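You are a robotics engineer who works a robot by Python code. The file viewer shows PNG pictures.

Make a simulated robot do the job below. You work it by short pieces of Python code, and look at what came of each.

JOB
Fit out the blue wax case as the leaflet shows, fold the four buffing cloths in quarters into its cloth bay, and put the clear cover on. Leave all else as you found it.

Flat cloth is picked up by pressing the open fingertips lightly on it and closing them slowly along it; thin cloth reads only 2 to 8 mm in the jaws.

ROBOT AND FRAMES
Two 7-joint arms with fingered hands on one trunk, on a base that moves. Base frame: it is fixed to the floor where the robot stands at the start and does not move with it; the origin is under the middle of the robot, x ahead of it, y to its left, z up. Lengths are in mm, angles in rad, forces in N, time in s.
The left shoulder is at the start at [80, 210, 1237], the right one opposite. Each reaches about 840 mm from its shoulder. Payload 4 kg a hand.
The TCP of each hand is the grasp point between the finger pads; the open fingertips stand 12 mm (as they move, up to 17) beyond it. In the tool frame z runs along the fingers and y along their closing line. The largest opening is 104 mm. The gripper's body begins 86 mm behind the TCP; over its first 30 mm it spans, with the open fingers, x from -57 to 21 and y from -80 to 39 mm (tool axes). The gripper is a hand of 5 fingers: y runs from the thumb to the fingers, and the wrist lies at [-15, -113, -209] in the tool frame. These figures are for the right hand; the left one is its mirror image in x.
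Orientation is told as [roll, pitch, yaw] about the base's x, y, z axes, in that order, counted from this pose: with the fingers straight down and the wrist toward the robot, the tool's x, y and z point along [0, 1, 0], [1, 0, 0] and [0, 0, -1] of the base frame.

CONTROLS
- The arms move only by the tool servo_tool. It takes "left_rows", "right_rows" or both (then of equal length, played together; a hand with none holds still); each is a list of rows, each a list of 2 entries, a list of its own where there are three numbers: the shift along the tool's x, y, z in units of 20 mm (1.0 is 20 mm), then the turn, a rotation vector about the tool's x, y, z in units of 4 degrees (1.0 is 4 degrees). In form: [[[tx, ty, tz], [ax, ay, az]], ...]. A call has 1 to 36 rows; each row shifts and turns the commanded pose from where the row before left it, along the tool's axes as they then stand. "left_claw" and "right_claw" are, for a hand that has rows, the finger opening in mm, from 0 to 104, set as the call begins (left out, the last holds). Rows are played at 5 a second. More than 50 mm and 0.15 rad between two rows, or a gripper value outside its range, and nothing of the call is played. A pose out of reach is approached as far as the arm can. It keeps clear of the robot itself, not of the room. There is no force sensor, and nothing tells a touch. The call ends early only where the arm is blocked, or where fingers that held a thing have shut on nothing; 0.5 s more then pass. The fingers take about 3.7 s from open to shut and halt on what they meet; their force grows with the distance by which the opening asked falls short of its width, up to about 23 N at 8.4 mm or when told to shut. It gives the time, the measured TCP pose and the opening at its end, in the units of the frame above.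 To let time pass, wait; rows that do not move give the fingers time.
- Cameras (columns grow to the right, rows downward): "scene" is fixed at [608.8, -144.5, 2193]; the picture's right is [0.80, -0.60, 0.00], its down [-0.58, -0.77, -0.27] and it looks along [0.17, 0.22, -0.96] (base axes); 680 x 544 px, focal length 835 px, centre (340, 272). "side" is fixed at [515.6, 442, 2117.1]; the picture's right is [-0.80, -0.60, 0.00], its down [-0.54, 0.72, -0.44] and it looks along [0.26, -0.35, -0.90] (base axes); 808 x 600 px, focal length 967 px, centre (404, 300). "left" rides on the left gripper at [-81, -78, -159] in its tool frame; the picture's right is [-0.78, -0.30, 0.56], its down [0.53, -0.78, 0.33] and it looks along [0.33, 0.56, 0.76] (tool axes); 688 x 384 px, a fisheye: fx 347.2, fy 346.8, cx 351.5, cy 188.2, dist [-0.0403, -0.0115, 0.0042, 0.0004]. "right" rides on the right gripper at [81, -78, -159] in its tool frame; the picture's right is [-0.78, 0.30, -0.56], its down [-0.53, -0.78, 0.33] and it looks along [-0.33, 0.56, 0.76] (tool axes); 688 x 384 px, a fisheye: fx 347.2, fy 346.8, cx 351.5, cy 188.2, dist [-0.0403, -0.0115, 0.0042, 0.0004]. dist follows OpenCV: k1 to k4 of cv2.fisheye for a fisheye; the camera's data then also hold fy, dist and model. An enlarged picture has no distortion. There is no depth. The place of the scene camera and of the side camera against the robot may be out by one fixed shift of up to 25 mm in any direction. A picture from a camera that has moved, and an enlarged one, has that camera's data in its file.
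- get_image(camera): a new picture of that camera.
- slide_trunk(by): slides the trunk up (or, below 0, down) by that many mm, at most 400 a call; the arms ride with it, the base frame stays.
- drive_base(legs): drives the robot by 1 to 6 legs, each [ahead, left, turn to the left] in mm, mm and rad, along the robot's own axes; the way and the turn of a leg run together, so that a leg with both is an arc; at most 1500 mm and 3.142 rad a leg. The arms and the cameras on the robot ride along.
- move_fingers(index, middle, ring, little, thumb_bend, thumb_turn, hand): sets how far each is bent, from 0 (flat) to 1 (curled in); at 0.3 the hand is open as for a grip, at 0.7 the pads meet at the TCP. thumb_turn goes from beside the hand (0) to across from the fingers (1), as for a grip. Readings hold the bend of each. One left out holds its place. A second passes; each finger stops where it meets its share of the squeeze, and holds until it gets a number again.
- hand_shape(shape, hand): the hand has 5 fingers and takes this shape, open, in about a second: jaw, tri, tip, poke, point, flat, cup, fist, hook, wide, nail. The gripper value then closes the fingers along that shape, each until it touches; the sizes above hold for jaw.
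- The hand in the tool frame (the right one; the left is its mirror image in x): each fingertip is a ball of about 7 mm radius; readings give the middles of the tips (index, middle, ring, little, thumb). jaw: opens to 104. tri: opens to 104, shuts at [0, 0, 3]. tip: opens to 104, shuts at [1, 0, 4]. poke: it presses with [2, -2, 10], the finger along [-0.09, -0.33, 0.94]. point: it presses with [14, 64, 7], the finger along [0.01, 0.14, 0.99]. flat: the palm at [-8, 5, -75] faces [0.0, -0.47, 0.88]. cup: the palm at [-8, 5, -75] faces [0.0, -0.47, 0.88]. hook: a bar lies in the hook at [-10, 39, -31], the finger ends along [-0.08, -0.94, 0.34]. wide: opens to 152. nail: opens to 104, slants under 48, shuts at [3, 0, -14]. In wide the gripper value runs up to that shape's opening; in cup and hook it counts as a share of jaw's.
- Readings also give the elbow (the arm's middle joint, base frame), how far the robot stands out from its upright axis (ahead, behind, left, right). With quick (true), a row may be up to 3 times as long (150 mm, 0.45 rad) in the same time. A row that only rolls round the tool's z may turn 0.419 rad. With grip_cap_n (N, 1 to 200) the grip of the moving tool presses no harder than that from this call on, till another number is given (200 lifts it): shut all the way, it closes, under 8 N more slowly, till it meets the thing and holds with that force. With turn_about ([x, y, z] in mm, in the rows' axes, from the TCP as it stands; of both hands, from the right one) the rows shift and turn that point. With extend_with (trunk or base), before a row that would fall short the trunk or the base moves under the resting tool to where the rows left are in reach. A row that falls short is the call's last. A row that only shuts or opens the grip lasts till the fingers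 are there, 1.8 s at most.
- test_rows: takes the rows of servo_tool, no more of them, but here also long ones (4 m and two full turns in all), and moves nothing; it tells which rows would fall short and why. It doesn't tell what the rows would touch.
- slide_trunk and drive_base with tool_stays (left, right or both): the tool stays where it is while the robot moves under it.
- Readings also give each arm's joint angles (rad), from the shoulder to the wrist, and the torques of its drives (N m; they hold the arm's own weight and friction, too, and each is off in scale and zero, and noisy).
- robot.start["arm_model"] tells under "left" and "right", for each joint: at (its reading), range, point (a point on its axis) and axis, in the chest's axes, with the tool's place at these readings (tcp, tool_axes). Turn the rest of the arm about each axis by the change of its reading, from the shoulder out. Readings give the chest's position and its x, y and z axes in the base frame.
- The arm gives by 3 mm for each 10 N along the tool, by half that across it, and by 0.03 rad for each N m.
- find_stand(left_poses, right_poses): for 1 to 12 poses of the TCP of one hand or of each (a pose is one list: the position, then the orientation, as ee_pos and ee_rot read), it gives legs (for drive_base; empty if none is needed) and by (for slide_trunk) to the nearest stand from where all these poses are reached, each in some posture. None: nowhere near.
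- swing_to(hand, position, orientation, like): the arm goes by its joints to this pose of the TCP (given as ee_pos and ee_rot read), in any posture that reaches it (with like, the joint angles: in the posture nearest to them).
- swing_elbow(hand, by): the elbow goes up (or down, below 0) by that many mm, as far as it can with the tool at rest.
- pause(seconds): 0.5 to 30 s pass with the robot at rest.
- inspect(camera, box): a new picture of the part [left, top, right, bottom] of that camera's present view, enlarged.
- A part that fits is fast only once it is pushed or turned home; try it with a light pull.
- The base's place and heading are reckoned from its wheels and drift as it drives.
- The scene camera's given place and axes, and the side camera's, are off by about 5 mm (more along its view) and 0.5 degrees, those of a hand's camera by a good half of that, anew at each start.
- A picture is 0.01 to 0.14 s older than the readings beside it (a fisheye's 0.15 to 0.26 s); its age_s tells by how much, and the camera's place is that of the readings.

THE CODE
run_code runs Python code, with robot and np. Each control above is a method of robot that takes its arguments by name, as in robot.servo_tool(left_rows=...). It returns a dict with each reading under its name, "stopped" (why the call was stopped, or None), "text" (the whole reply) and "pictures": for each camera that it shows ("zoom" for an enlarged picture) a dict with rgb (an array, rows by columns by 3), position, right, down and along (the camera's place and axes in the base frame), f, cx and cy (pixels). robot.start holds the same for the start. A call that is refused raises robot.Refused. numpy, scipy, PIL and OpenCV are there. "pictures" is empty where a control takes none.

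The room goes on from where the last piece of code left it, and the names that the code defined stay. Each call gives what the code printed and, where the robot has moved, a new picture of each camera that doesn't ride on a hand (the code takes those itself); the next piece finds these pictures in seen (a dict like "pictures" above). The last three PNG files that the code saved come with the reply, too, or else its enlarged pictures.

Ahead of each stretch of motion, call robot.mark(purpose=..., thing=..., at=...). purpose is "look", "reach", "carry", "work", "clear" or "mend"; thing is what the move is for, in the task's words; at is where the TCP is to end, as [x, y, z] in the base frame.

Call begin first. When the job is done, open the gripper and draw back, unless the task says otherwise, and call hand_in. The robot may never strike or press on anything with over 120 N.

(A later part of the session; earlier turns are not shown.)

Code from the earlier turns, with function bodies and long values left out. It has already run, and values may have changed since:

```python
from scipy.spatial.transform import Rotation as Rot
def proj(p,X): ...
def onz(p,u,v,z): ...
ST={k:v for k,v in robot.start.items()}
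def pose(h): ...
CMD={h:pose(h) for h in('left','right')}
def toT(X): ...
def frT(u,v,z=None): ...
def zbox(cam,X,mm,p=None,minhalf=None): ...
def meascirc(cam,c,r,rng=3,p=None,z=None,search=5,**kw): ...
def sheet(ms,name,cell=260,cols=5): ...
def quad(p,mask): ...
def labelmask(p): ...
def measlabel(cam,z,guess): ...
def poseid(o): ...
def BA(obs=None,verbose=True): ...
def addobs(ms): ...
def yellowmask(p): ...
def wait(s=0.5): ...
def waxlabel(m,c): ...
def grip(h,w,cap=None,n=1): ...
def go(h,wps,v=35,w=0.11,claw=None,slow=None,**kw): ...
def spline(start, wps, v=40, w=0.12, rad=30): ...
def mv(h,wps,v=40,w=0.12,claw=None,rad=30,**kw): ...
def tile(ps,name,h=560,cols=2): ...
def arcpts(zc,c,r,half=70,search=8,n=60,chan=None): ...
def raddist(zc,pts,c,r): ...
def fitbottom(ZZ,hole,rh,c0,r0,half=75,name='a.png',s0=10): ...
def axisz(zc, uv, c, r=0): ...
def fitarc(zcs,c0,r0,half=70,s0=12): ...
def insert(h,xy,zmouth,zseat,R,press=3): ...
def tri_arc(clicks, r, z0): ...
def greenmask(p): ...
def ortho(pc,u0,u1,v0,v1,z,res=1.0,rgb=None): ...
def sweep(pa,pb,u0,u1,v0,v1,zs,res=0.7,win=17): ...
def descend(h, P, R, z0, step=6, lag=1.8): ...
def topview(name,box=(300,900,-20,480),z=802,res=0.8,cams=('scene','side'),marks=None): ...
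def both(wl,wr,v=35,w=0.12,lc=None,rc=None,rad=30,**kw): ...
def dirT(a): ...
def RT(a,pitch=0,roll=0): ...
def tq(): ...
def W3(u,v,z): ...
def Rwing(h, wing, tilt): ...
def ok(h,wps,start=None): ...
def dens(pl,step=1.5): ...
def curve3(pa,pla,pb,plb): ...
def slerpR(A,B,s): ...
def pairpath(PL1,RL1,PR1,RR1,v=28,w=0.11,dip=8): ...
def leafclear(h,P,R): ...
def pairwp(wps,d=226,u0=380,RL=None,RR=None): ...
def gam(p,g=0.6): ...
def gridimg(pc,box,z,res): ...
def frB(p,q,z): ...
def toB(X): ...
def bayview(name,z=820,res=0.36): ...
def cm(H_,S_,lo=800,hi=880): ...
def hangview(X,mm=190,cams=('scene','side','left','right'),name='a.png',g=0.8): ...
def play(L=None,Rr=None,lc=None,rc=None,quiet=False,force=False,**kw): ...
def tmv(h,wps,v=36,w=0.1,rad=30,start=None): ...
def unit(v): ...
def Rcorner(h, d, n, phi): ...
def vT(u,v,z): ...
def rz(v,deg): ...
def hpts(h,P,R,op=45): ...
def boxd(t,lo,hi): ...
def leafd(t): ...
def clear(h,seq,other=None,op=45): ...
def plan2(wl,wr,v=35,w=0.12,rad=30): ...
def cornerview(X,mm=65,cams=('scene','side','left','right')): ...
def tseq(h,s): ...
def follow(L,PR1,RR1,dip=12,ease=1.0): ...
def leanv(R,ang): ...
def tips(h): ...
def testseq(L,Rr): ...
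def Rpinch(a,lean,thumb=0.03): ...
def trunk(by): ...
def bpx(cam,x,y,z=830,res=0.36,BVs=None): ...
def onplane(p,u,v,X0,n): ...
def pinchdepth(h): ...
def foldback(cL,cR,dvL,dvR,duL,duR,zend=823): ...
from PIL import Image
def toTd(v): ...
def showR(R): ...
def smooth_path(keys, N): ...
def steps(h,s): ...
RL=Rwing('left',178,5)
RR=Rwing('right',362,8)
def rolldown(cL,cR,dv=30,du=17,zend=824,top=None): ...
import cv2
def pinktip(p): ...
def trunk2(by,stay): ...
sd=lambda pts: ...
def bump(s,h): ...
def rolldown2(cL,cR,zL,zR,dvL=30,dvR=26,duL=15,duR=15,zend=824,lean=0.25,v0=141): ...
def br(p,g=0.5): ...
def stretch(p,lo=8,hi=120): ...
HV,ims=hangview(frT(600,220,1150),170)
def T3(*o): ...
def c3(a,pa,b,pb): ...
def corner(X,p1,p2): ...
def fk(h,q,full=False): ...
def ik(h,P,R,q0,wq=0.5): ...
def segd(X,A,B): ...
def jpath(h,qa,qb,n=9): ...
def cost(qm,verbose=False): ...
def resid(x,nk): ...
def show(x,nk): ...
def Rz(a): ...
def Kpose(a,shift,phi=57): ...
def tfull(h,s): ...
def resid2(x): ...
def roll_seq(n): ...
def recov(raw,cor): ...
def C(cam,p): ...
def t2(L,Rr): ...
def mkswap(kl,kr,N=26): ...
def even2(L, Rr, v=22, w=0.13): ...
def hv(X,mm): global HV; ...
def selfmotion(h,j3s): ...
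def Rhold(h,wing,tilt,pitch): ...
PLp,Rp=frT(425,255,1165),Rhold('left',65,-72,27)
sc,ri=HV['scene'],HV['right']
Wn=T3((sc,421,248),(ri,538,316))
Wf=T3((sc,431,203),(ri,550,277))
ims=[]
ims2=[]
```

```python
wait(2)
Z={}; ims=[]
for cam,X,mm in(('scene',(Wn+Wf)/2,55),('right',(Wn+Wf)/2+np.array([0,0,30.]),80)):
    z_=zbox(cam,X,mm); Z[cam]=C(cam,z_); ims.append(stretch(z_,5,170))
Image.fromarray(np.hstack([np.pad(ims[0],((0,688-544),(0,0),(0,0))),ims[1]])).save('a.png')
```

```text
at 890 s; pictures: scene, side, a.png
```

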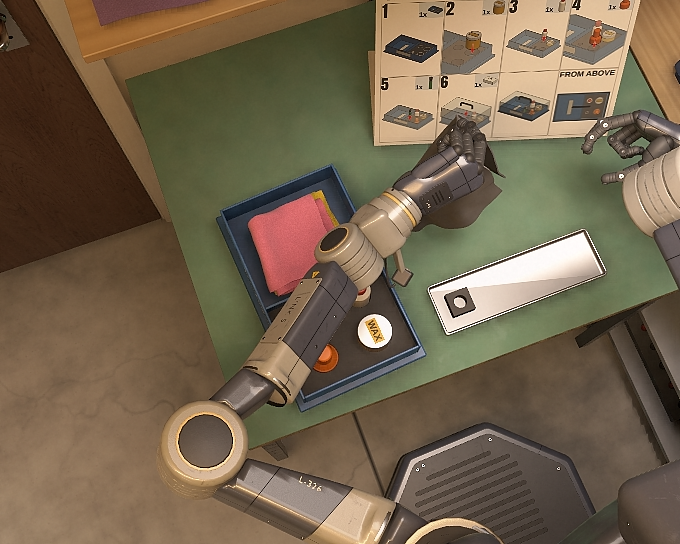

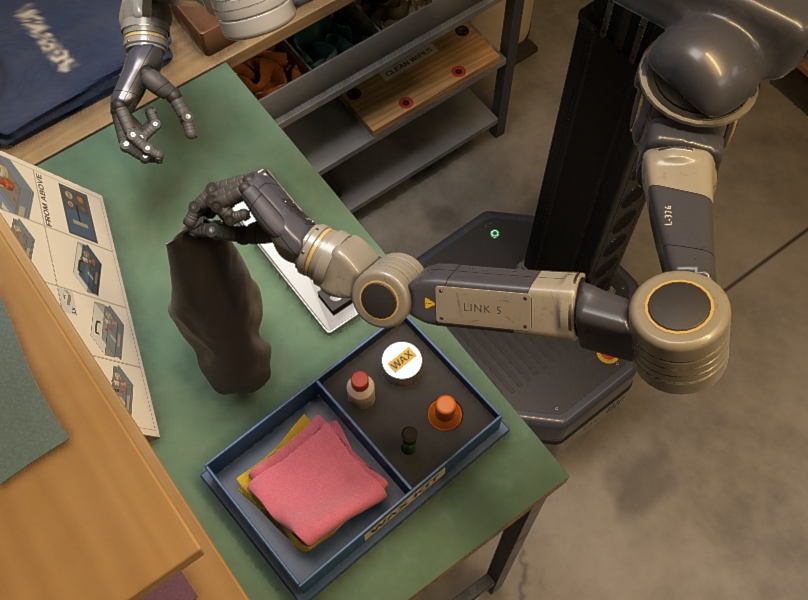

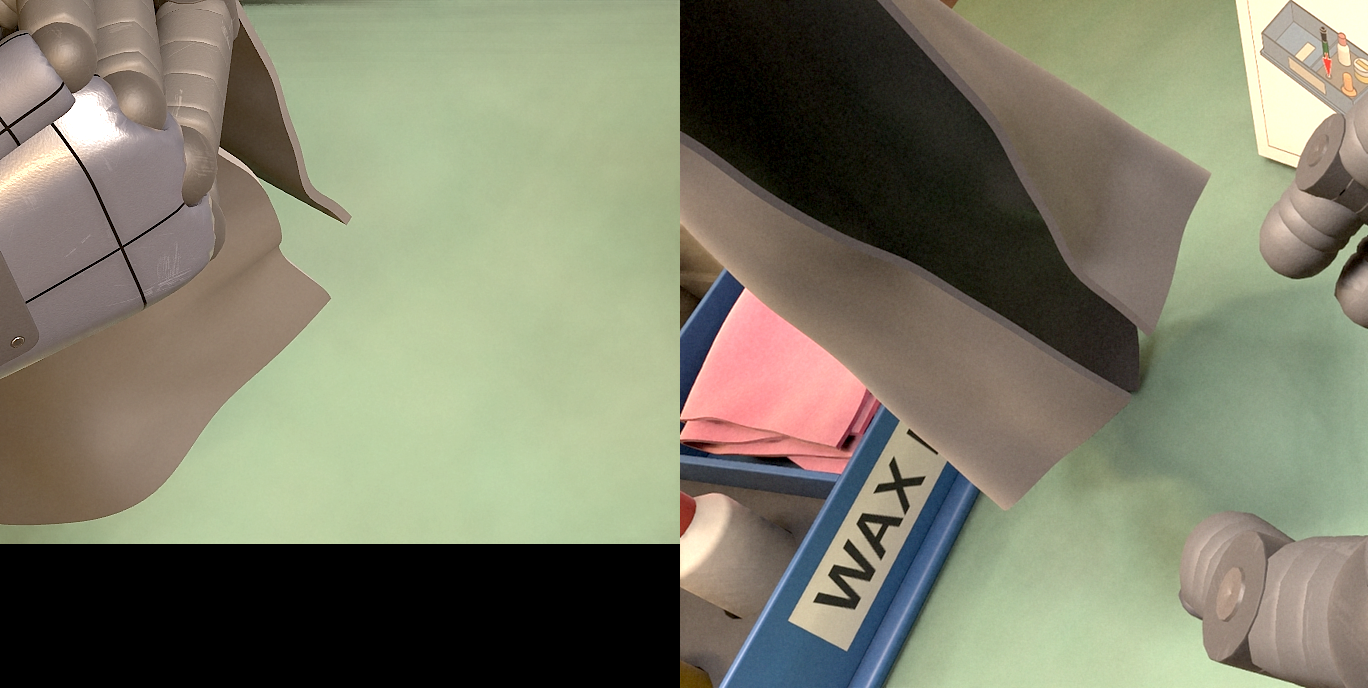

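```python
sc,ri=Z['scene'],Z['right']
Wn=T3((sc,331,298),(ri,451,393)); Wf=T3((sc,349,220),(ri,472,332))
print('near upper'); nu=c3(ri,[(420,374),(380,349),(330,320),(280,291),(230,260),(180,244),(120,216),(60,176),(5,137)],sc,[(331,298),(305,275),(282,255),(280,235),(274,210),(260,185),(240,165),(220,150)])
print('near lower'); nl=c3(sc,[(310,321),(280,353),(250,380),(220,410),(190,455),(160,488)],ri,[(451,393),(425,418),(395,446),(370,467),(345,495),(326,511)])
print('far upper'); fu=c3(sc,[(332,205),(312,190),(300,160),(290,130),(278,85),(262,48),(242,10)],ri,[(472,332),(435,301),(396,270),(370,228),(345,180),(320,135),(295,100),(250,50),(205,0)])
print('far lower'); fl=c3(sc,[(325,211),(300,198),(270,183)],ri,[(472,332),(486,300),(498,260),(508,220),(530,175)])
```

```text
[520.4 228.9 933.7] [1.6 1.6]
[529.5 243.3 945.5] [0.6 0.6]
near upper
[([514.0, 231.0, 942.0], np.float64(0.1)), ([508.0, 231.0, 954.0], np.float64(0.1)), ([502.0, 231.0, 968.0], np.float64(0.1)), ([497.0, 230.0, 983.0], np.float64(0.0)), ([493.0, 229.0, 998.0], np.float64(0.0)), ([489.0, 225.0, 1010.0], np.float64(0.0)), ([484.0, 223.0, 1025.0], np.float64(0.1)), ([479.0, 223.0, 1041.0], np.float64(0.1)), ([474.0, 224.0, 1055.0], np.float64(0.1))]
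near lower
[([513.0, 224.0, 931.0], np.float64(0.1)), ([503.0, 220.0, 926.0], np.float64(0.0)), ([494.0, 217.0, 921.0], np.float64(0.1)), ([485.0, 213.0, 916.0], np.float64(0.2)), ([474.0, 205.0, 911.0], np.float64(0.1)), ([464.0, 201.0, 906.0], np.float64(0.0))]
far upper
[([524.0, 246.0, 953.0], np.float64(0.0)), ([517.0, 248.0, 964.0], np.float64(0.0)), ([513.0, 253.0, 977.0], np.float64(0.1)), ([510.0, 258.0, 988.0], np.float64(0.0)), ([507.0, 265.0, 1003.0], np.float64(0.0)), ([502.0, 271.0, 1018.0], np.float64(0.0)), ([495.0, 275.0, 1037.0], np.float64(0.1))]
far lower
[([525.0, 248.0, 942.0], np.float64(0.2)), ([522.0, 255.0, 939.0], np.float64(0.1)), ([517.0, 263.0, 936.0], np.float64(0.2))]
at 890 s; pictures: none, as the robot has not moved
```

```python
e1=unit(W3(-15,3,27)); e2=unit(W3(-26,-11,-13)); e2=unit(e2-(e2@e1)*e1)
nW=unit(np.cross(e2,e1)); nW=nW if nW@W3(0,1,0)>0 else -nW
RW0=Rcorner('right',e1+e2,nW,45); sg=1 if (Rot.from_rotvec(e1*0.2).apply(nW))@W3(1,0,0)>0 else -1
RW=Rot.from_rotvec(e1*np.radians(12)*sg).as_matrix()@RW0; print(showR(RW0),showR(RW))
Wn=frT(520,228,933.5)
Pins=frT(489,225,1010)+15*e2-8*RW[:,1]; Ppre=Pins-65*RW[:,2]
PW=Wn+16*e1+16*e2-3*RW[:,2]
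print(toT(Ppre),toT(Pins),toT(PW),tmv('right',[(Ppre,RW),(Pins,RW),(PW,RW)]),clear('right',[(Ppre,RW),(Pins,RW),(PW,RW)],[CMD['left']]))
robot.mark(purpose='reach',thing='second corner of the grey buffing cloth',at=[float(x) for x in PW])
mv('right',[(Ppre,RW),(Pins-25*RW[:,2],RW)],v=22,w=0.1,claw=30,rad=20)
def rv(X,mm=60):
    global Z
    Z={}; ims=[]
    for cam in('scene','right'):
        z_=zbox(cam,X,mm); Z[cam]=C(cam,z_); ims.append(stretch(z_,5,170))
    Image.fromarray(np.hstack([np.pad(ims[0],((0,688-544),(0,0),(0,0))),np.pad(ims[1],((0,688-ims[1].shape[0]),(0,0),(0,0)))])).save('a.png')
rv((Pins+Wn)/2,75); tips('right')
```

```text
[[-0.48, 0.1, 0.87], [-0.27, 0.93, -0.25], [-0.83, -0.35, -0.42]] [[-0.48, 0.1, 0.87], [-0.09, 0.98, -0.16], [-0.87, -0.15, -0.47]]
[ 533.82  221.79 1035.25] [ 477.2   211.81 1004.91] [501.54 224.33 942.04] ok {'table': 110, 'tray': 118, 'hand': 108}
t 892.4 stopped: None
  right [1069.3   82.5 1016.6] [1.079, 0.168, 1.372] grip 30.2
right [ 496.67  215.45 1016.6 ] cmd z 1016.6 grip 30.2 [[486.8, 237.0, 1019.0], [495.4, 235.2, 1003.3], [496.2, 193.4, 1018.8]]
at 893 s; pictures: scene, side, a.png
```

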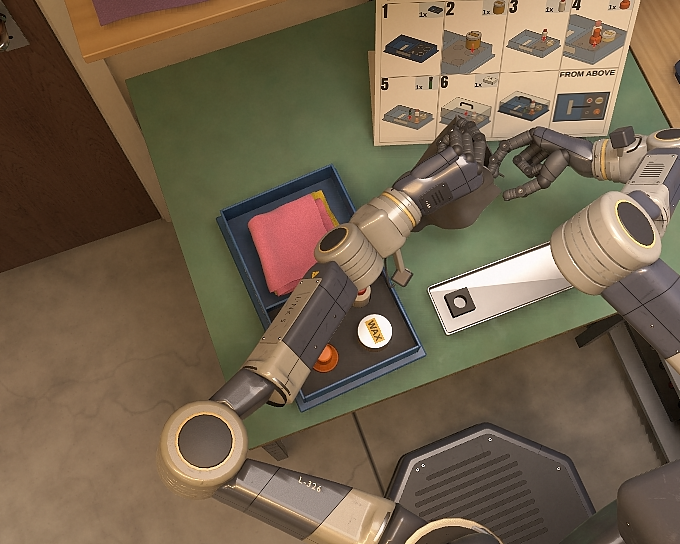

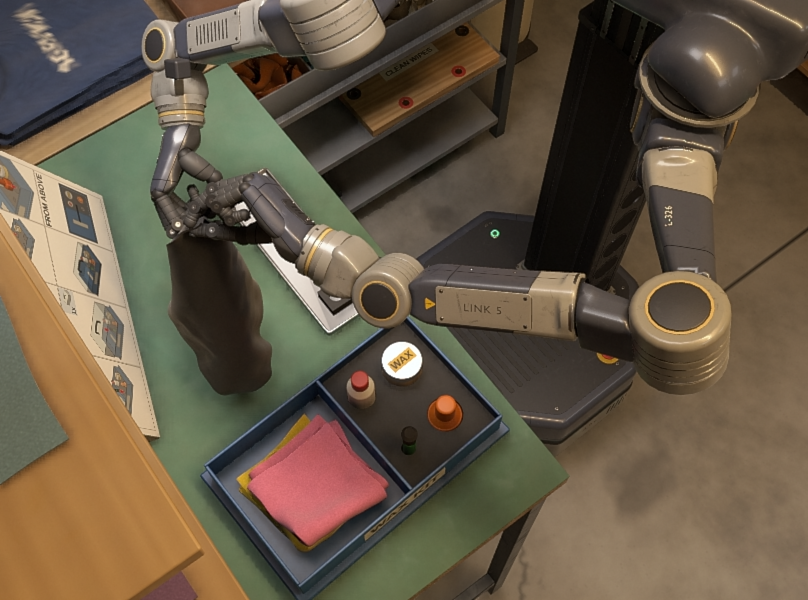

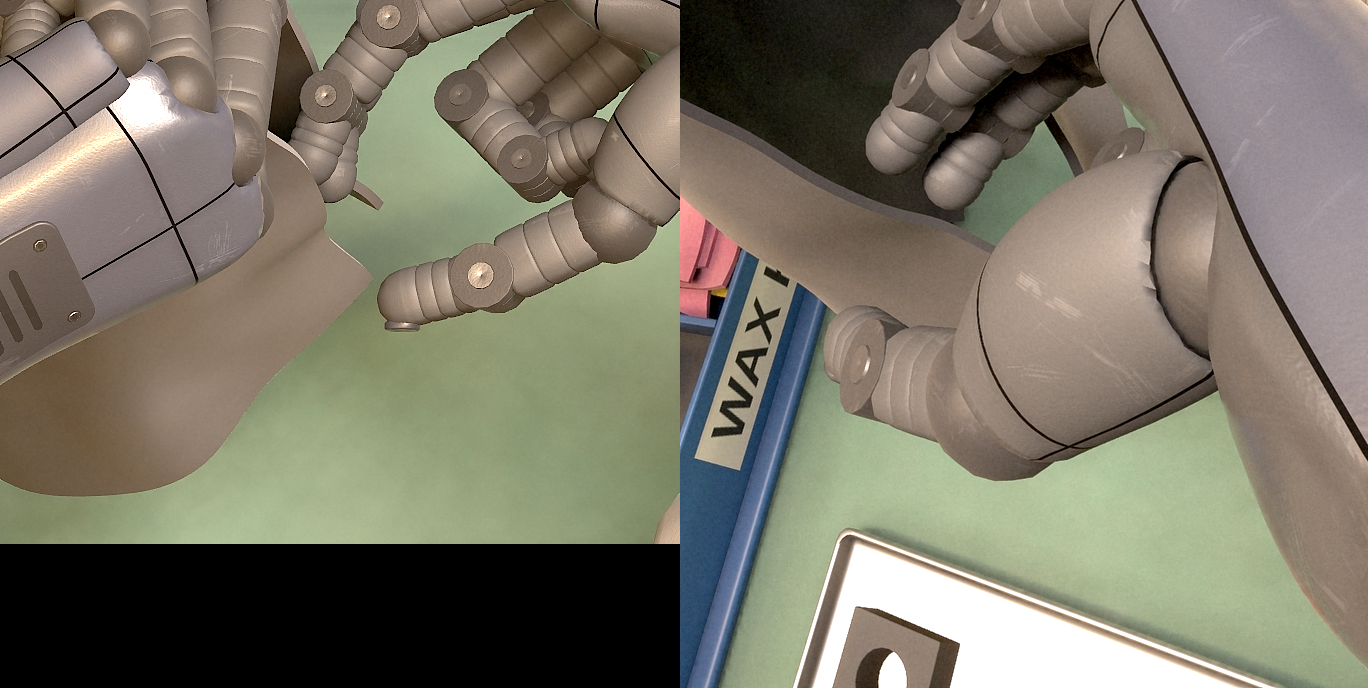

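```python
y_=RW[:,1]
mv('right',[(frT(492,228,1001)+13*e2-7*y_,RW),(frT(502,231,968)+14*e2-7*y_,RW),(PW-4*y_,RW)],v=11,rad=8)
wait(0.8)
rv(PW,55); tips('right')
```

```text
t 896.6 stopped: None
  right [1073.8   86.4  943.2] [1.079, 0.168, 1.374] grip 30.2
right [499.87 220.47 943.1 ] cmd z 942.7 grip 30.2 [[489.9, 242.0, 945.5], [498.5, 240.2, 929.8], [499.4, 198.4, 945.3]]
at 897 s; pictures: scene, side, a.png
```

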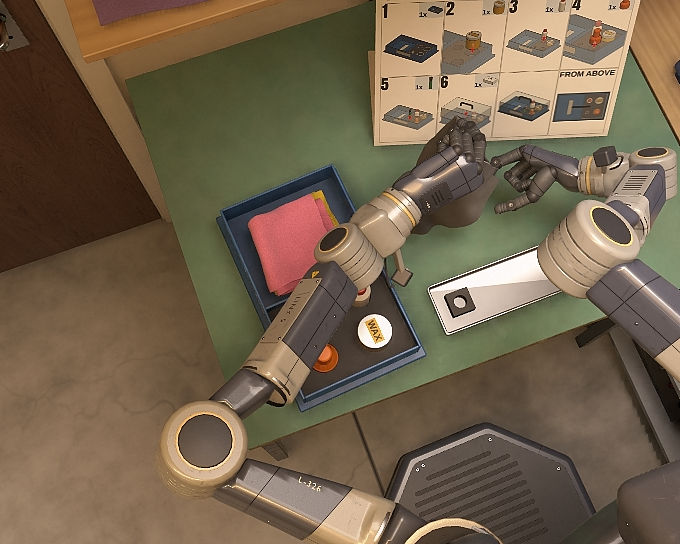

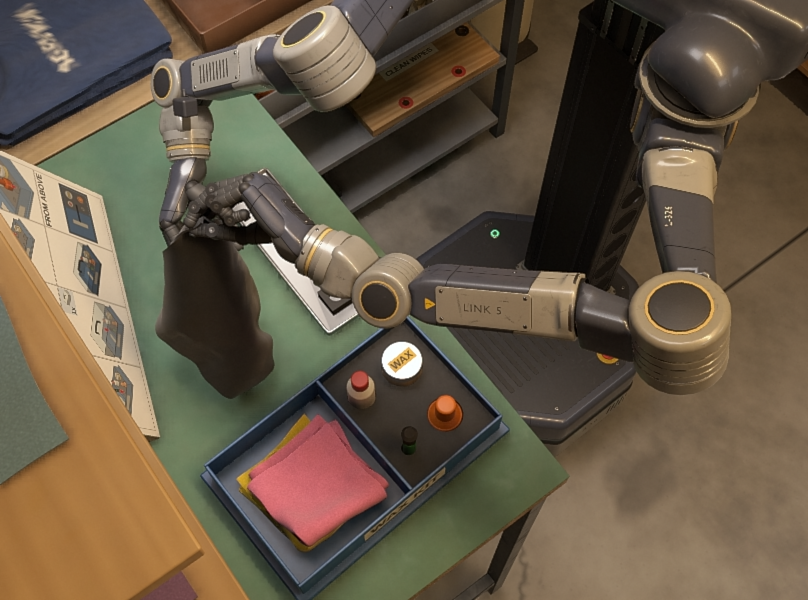

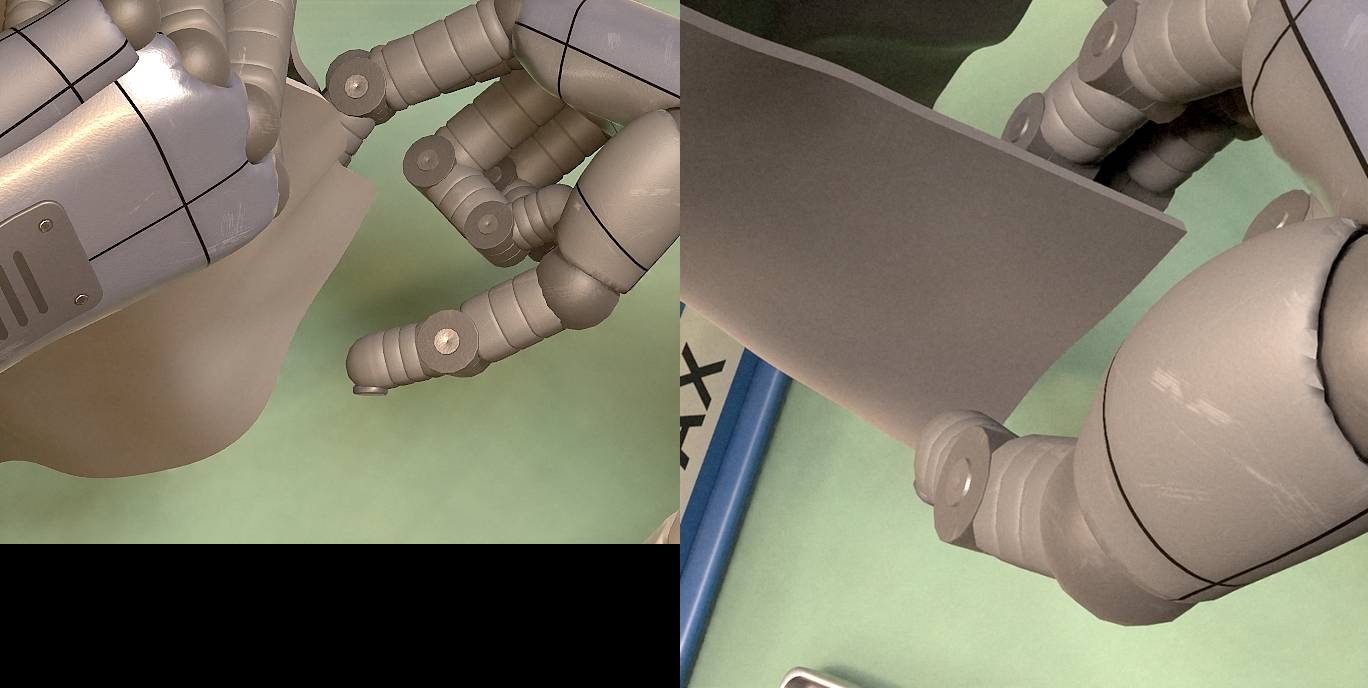

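```python
sc,ri=Z['scene'],Z['right']
Wn=T3((sc,378,187),(ri,504,228))
nu=c3(ri,[(470,212),(420,187),(360,159),(300,131)],sc,[(378,187),(358,175),(338,165),(345,145),(345,125),(335,105),(315,90)])
nl=c3(sc,[(365,210),(350,240),(330,273),(305,315)],ri,[(504,231),(470,267),(435,305),(395,342),(360,380),(330,420)])
P_,R_=pose('right')
for X in [Wn]+[frT(*p) for p in nu+nl]: print((R_.T@(X-P_)).round(1))
print(ST['right_fingertips'])
```

```text
[522.7 247.2 935.4] [0.4 0.4]
[([519.0, 247.0, 941.0], np.float64(0.0)), ([513.0, 247.0, 951.0], np.float64(0.1)), ([507.0, 246.0, 962.0], np.float64(0.1)), ([503.0, 245.0, 974.0], np.float64(0.0))]
[([518.0, 243.0, 932.0], np.float64(0.0)), ([512.0, 237.0, 929.0], np.float64(0.0)), ([504.0, 232.0, 924.0], np.float64(0.1)), ([495.0, 225.0, 919.0], np.float64(0.1))]
[-15.   25.4 -20.6]
[ -7.7  25.  -19.9]
[  3.3  23.4 -19.9]
[ 15.5  21.4 -19.6]
[ 27.7  18.5 -20.8]
[-15.8  22.1 -14.1]
[-16.5  17.8  -6.3]
[-17.5  13.9   3. ]
[-18.6   8.6  14.9]
[[9.1, 21.6, 4.1], [-8.9, 21.7, 4.2], [-24.7, -6.6, -55.7], [-36.2, -9.3, -61.9], [-0.1, -22.0, 2.9]]
at 897 s; pictures: none, as the robot has not moved
```

```python
Pc=CMD['right'][0]-9*RW[:,2]+5*RW[:,1]
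play(None,[(Pc,RW)]*3,rc=0,grip_cap_n=10)
grip('right',0,cap=10,n=1)
rv(Pc,50); tips('right'); print(ST['left_fingertips'])
```

```text
t 898.5 stopped: None
  right [1082.7   90.   945.9] [1.079, 0.168, 1.374] grip 8.1
t 899.2 None grip 0.0 [[10.1, 5.3, 5.0], [-7.5, 4.7, 6.2], [-24.7, -6.6, -55.7], [-36.2, -9.3, -61.9], [0.9, -9.4, 5.5]]
right [507.46 226.49 946.  ] cmd z 946.1 grip 0.0 [[497.7, 231.9, 951.6], [505.3, 229.3, 935.8], [503.1, 216.5, 945.8]]
[[-8.2, 4.3, 6.1], [7.7, 0.7, 5.1], [24.5, -4.7, -64.6], [37.1, -6.1, -71.3], [-1.5, -6.6, 4.0]]
at 899 s; pictures: scene, side, a.png
```

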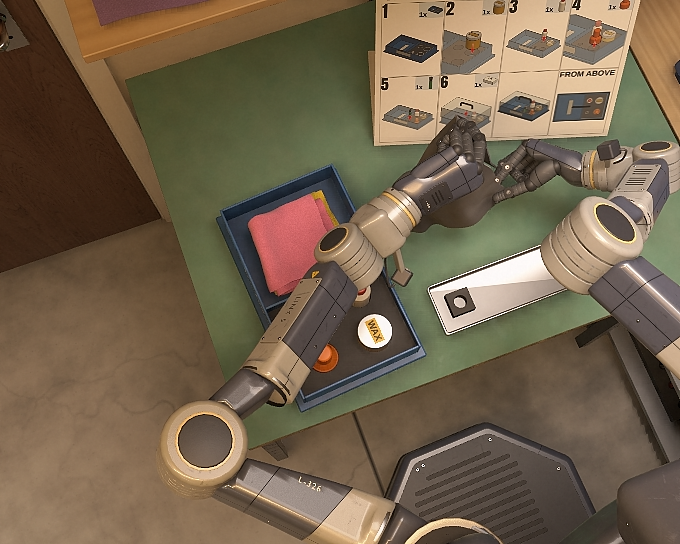

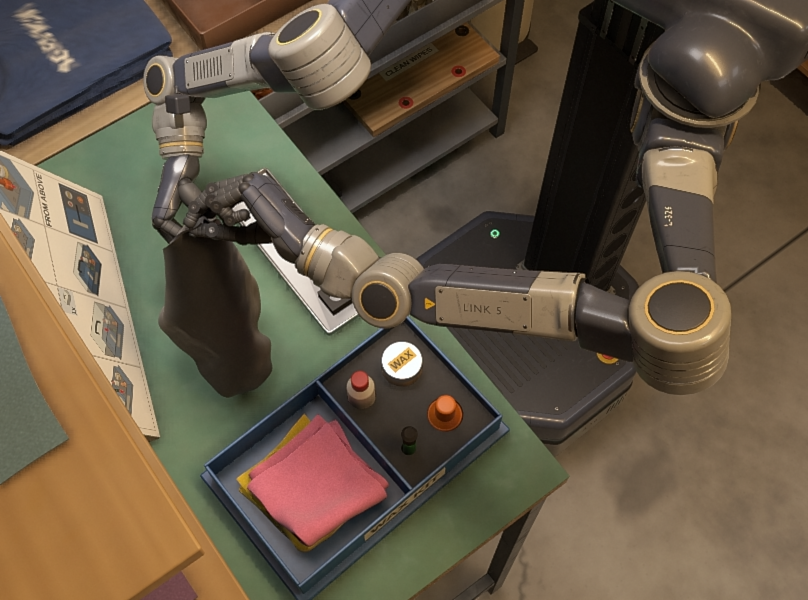

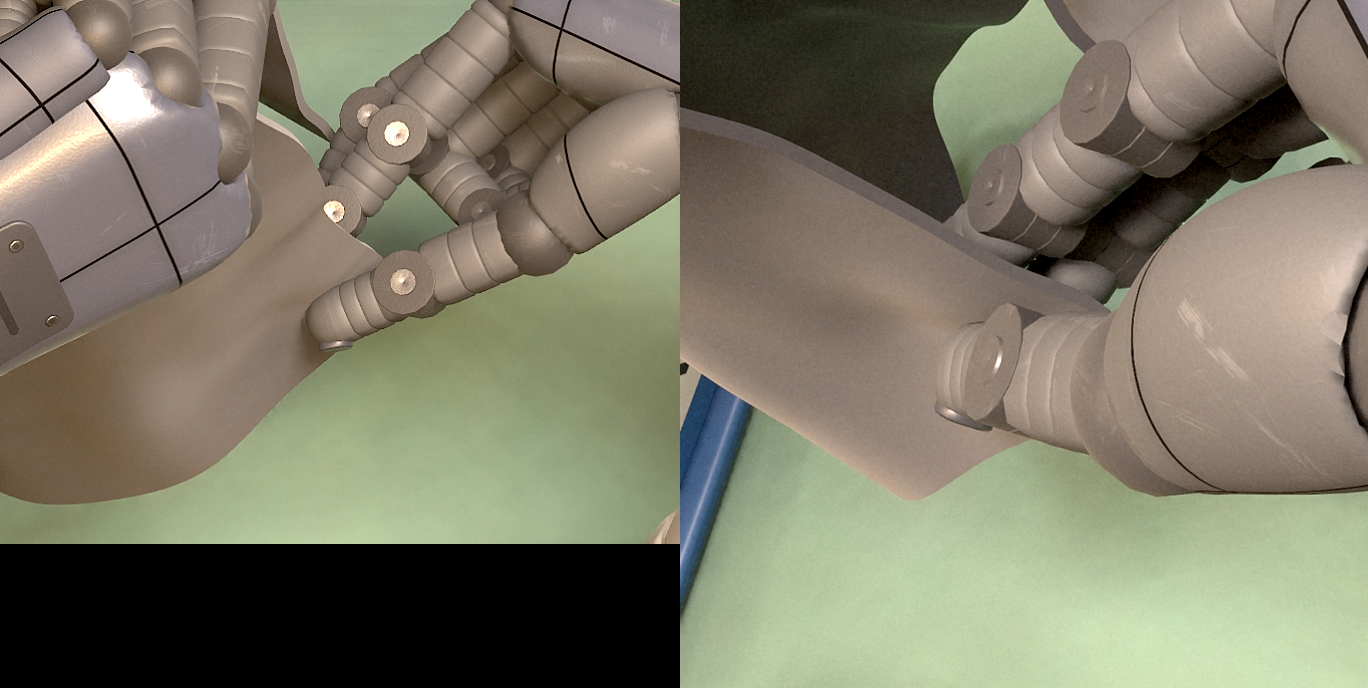

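```python
L,Rr=pairpath(frT(366,170,1098),RL,frT(606,170,1098),RR,v=22,w=0.1,dip=8)
L,Rr=bump(L,30),bump(Rr,30)
print(len(L),t2(L,Rr),clear('left',L,Rr),clear('right',Rr),[round(np.linalg.norm(a[0]-b[0])) for a,b in zip(L,Rr)][::2],steps('left',L),steps('right',Rr))
```

```text
21 ['every row is in reach'] {'hand': 68} {} [236, 234, 232, 231, 230, 230, 231, 233, 235, 238, 240] (np.float64(9.1), np.float64(0.1)) (np.float64(12.7), np.float64(0.047))
at 903 s; pictures: scene, side
```

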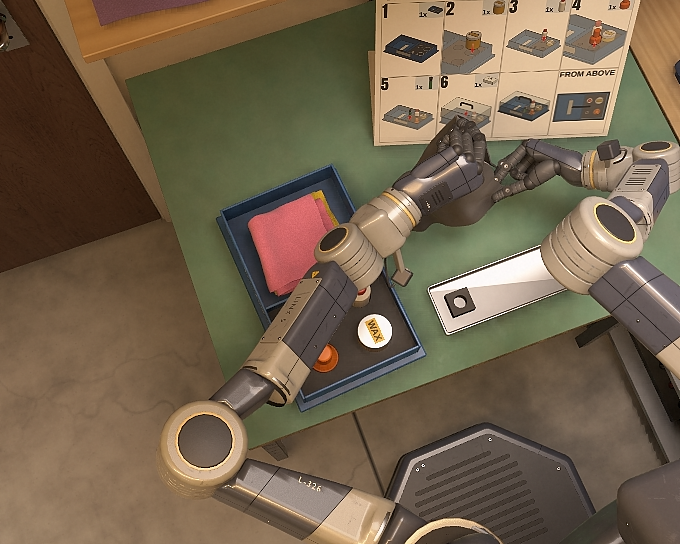

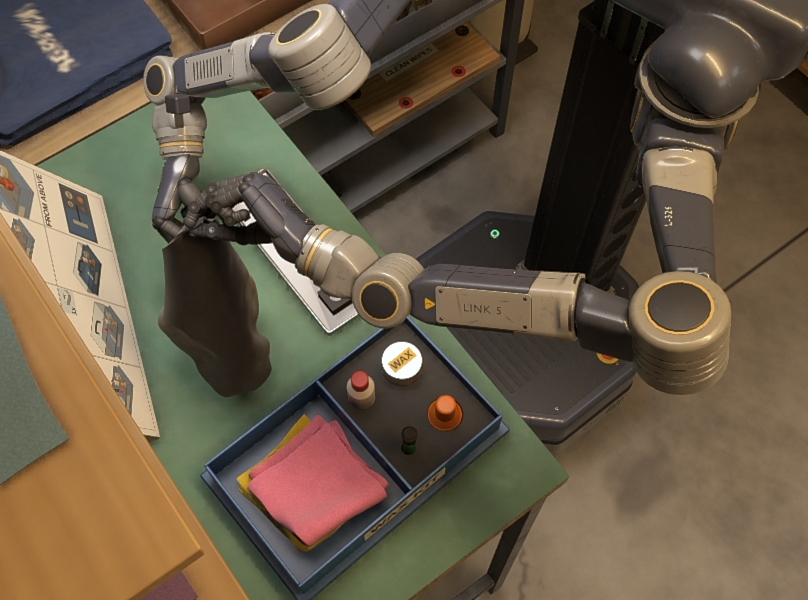

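```python
robot.mark(purpose='work',thing='grey buffing cloth: spread it by two corners',at=[float(x) for x in L[-1][0]])
play(L,Rr); wait(2.5)
print(ST['left_joint angles'],ST['right_joint angles'],toT(ST['right_elbow']))
hv(frT(486,175,960),190)
```

```text
t 908.0 stopped: None
  left [ 930.7   76.5 1097.7] [-0.082, 0.007, 1.25] grip 0.0
  right [1159.5    9.8 1098.7] [0.141, 0.005, 1.318] grip 0.0
[0.195, 1.215, -0.871, 1.761, 0.637, -1.916, 0.949] [-0.803, 1.754, 1.368, 1.911, -1.176, -1.531, -1.072] [ 377.3   -57.48 1272.  ]
at 911 s; pictures: scene, side, a.png, b.png
```

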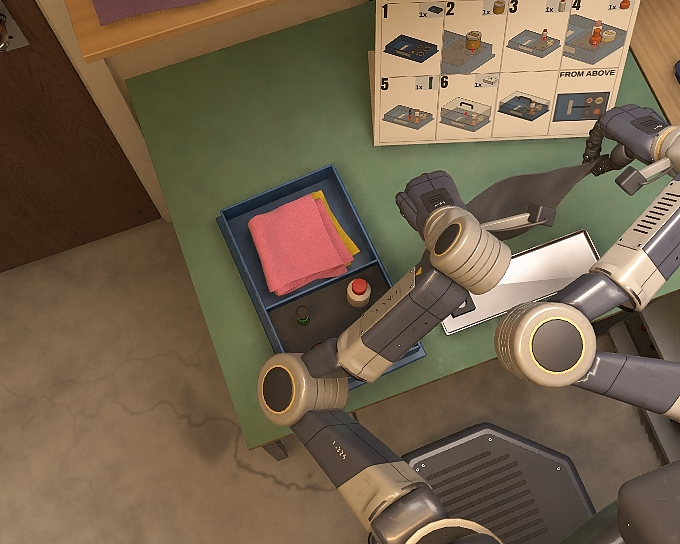

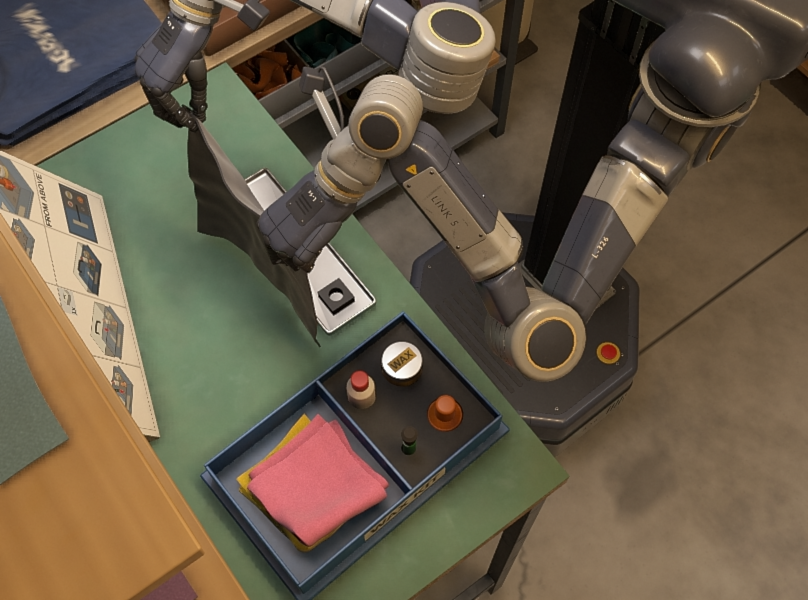

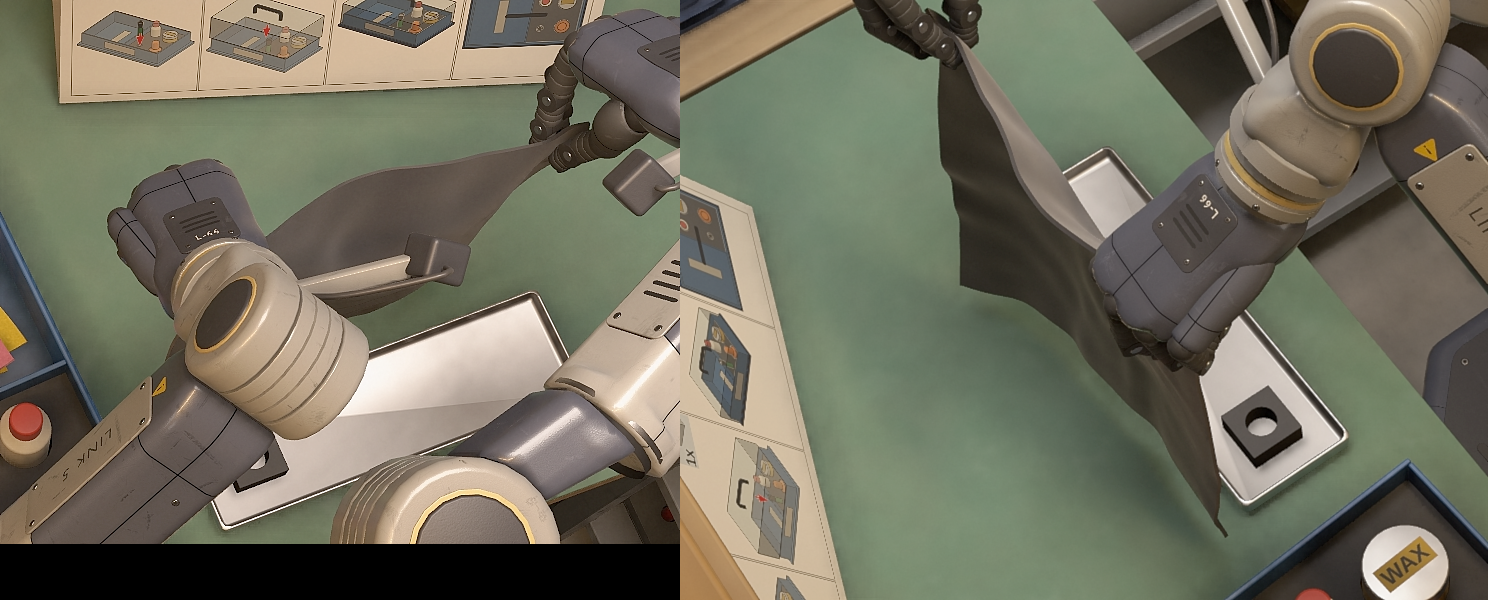

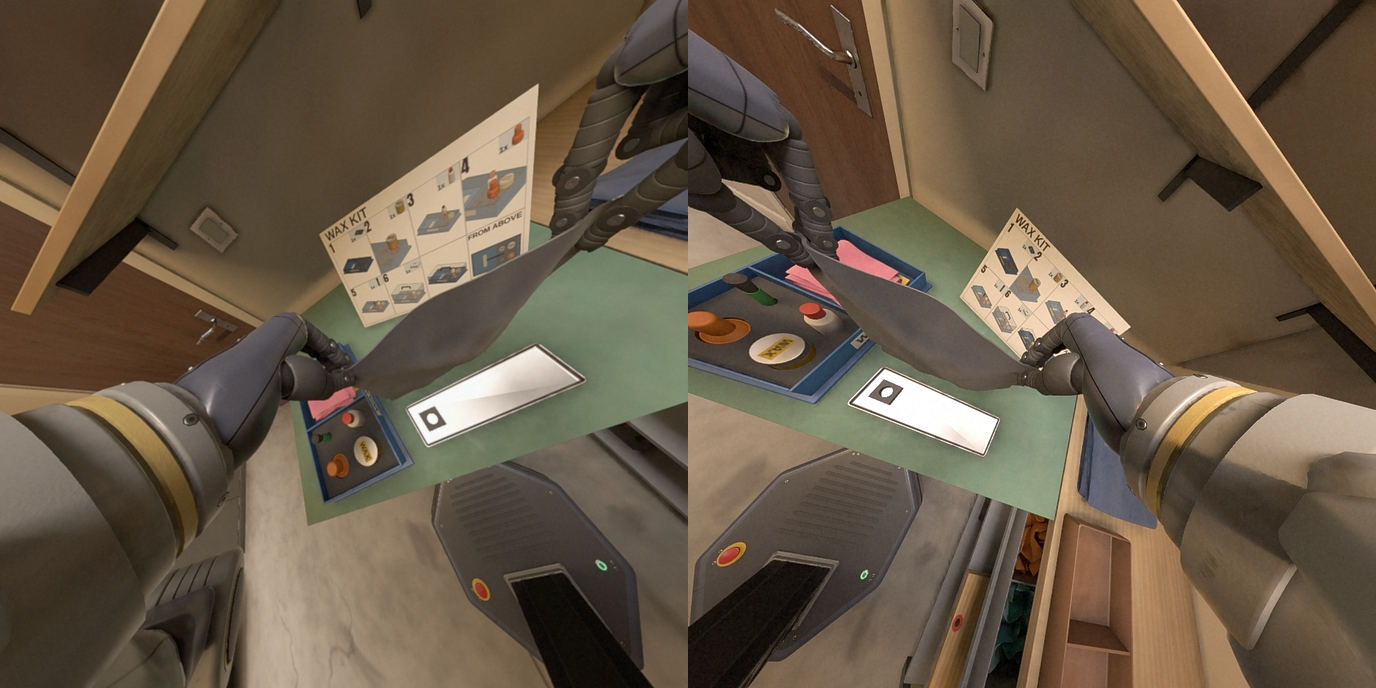

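```python
ims=[]
for i in range(3):
    z_=zbox('side',frT(486,185,850),150); si=C('side',z_); ims.append(gam(z_,0.8)[::1,150:700])
    if i<2: wait(0.5)
Image.fromarray(np.hstack(ims)).save('a.png')
for X in[(346,170,838),(626,170,838),(346,200,838),(626,200,838)]: print(X,(proj(si,frT(*X))-[150,0]).round())
print(toT(onz(HV['side'],281,286,838)),toT(onz(HV['side'],545,535,838)))
```

```text
(346, 170, 838) [441. 504.]
(626, 170, 838) [138. 103.]
(346, 200, 838) [389. 538.]
(626, 200, 838) [ 88. 132.]
[615.88 214.43 838.  ] [351.4  171.76 838.  ]
at 916 s; pictures: scene, side, a.png
```

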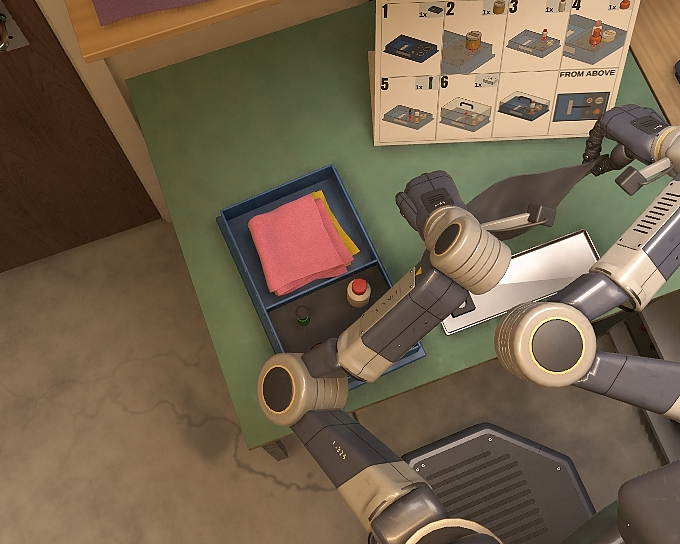

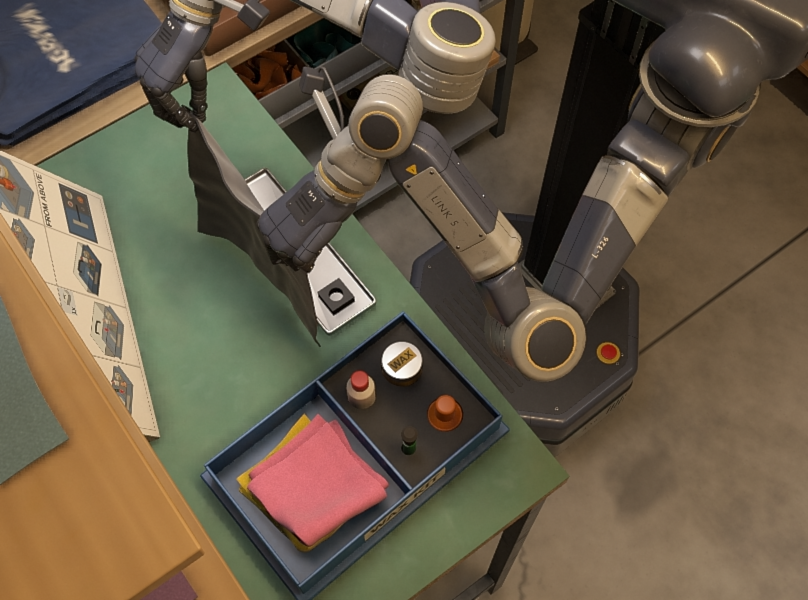

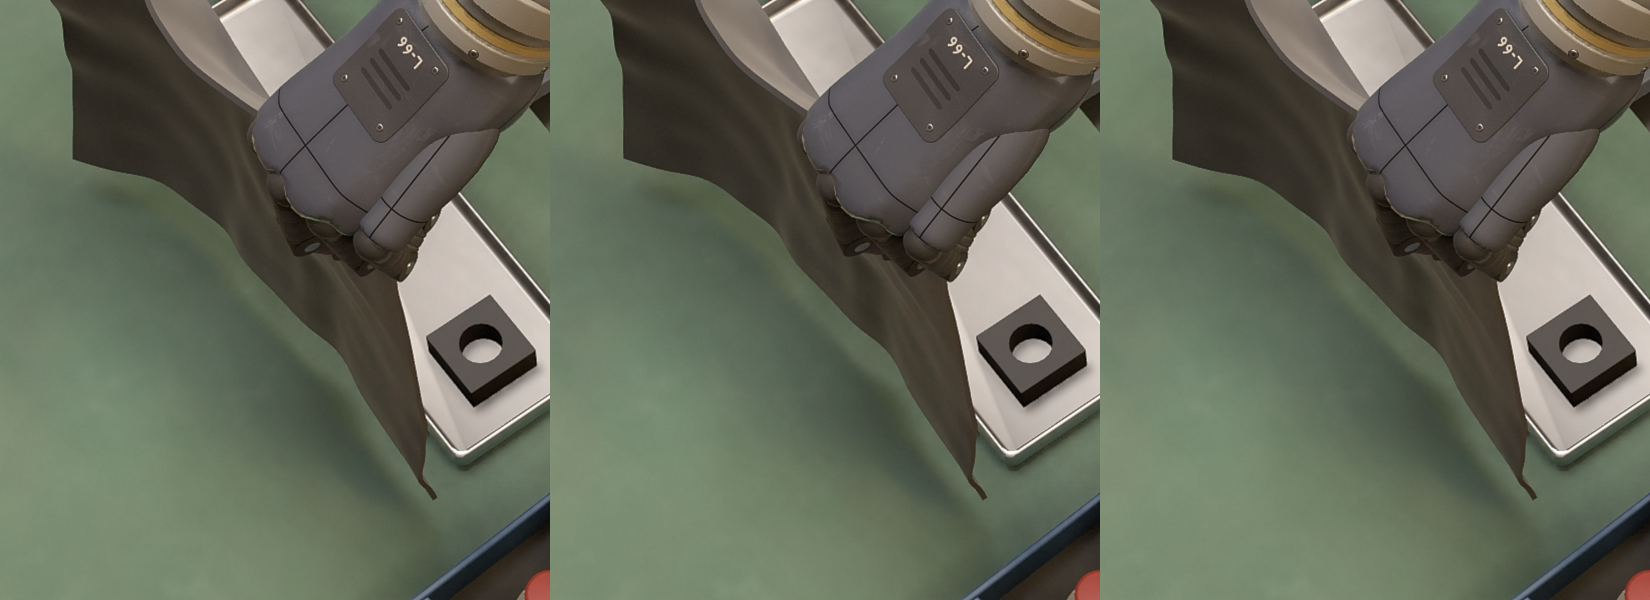

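```python
wl=[(frT(366,v,z),RL) for v,z in((196,1080),(209,1063),(232,1051),(258,1028))]
wr=[(frT(606,v,z),RR) for v,z in((178,1080),(192,1063),(232,1051),(260,1027))]
L,Rr=plan2(wl,wr,v=13,w=0.1,rad=10)
robot.mark(purpose='work',thing='grey buffing cloth: lay it on the table',at=[float(x) for x in L[-1][0]])
play(L,Rr)
hv(frT(486,215,850),170)
```

```text
11 rows True L {'hand': 68} R {}
t 922.7 stopped: None
  left [ 956.   160.4 1027.8] [-0.084, -0.002, 1.246] grip 0.0
  right [1185.1   95.6 1027.1] [0.145, 0.007, 1.318] grip 0.0
at 923 s; pictures: scene, side, a.png, b.png
```

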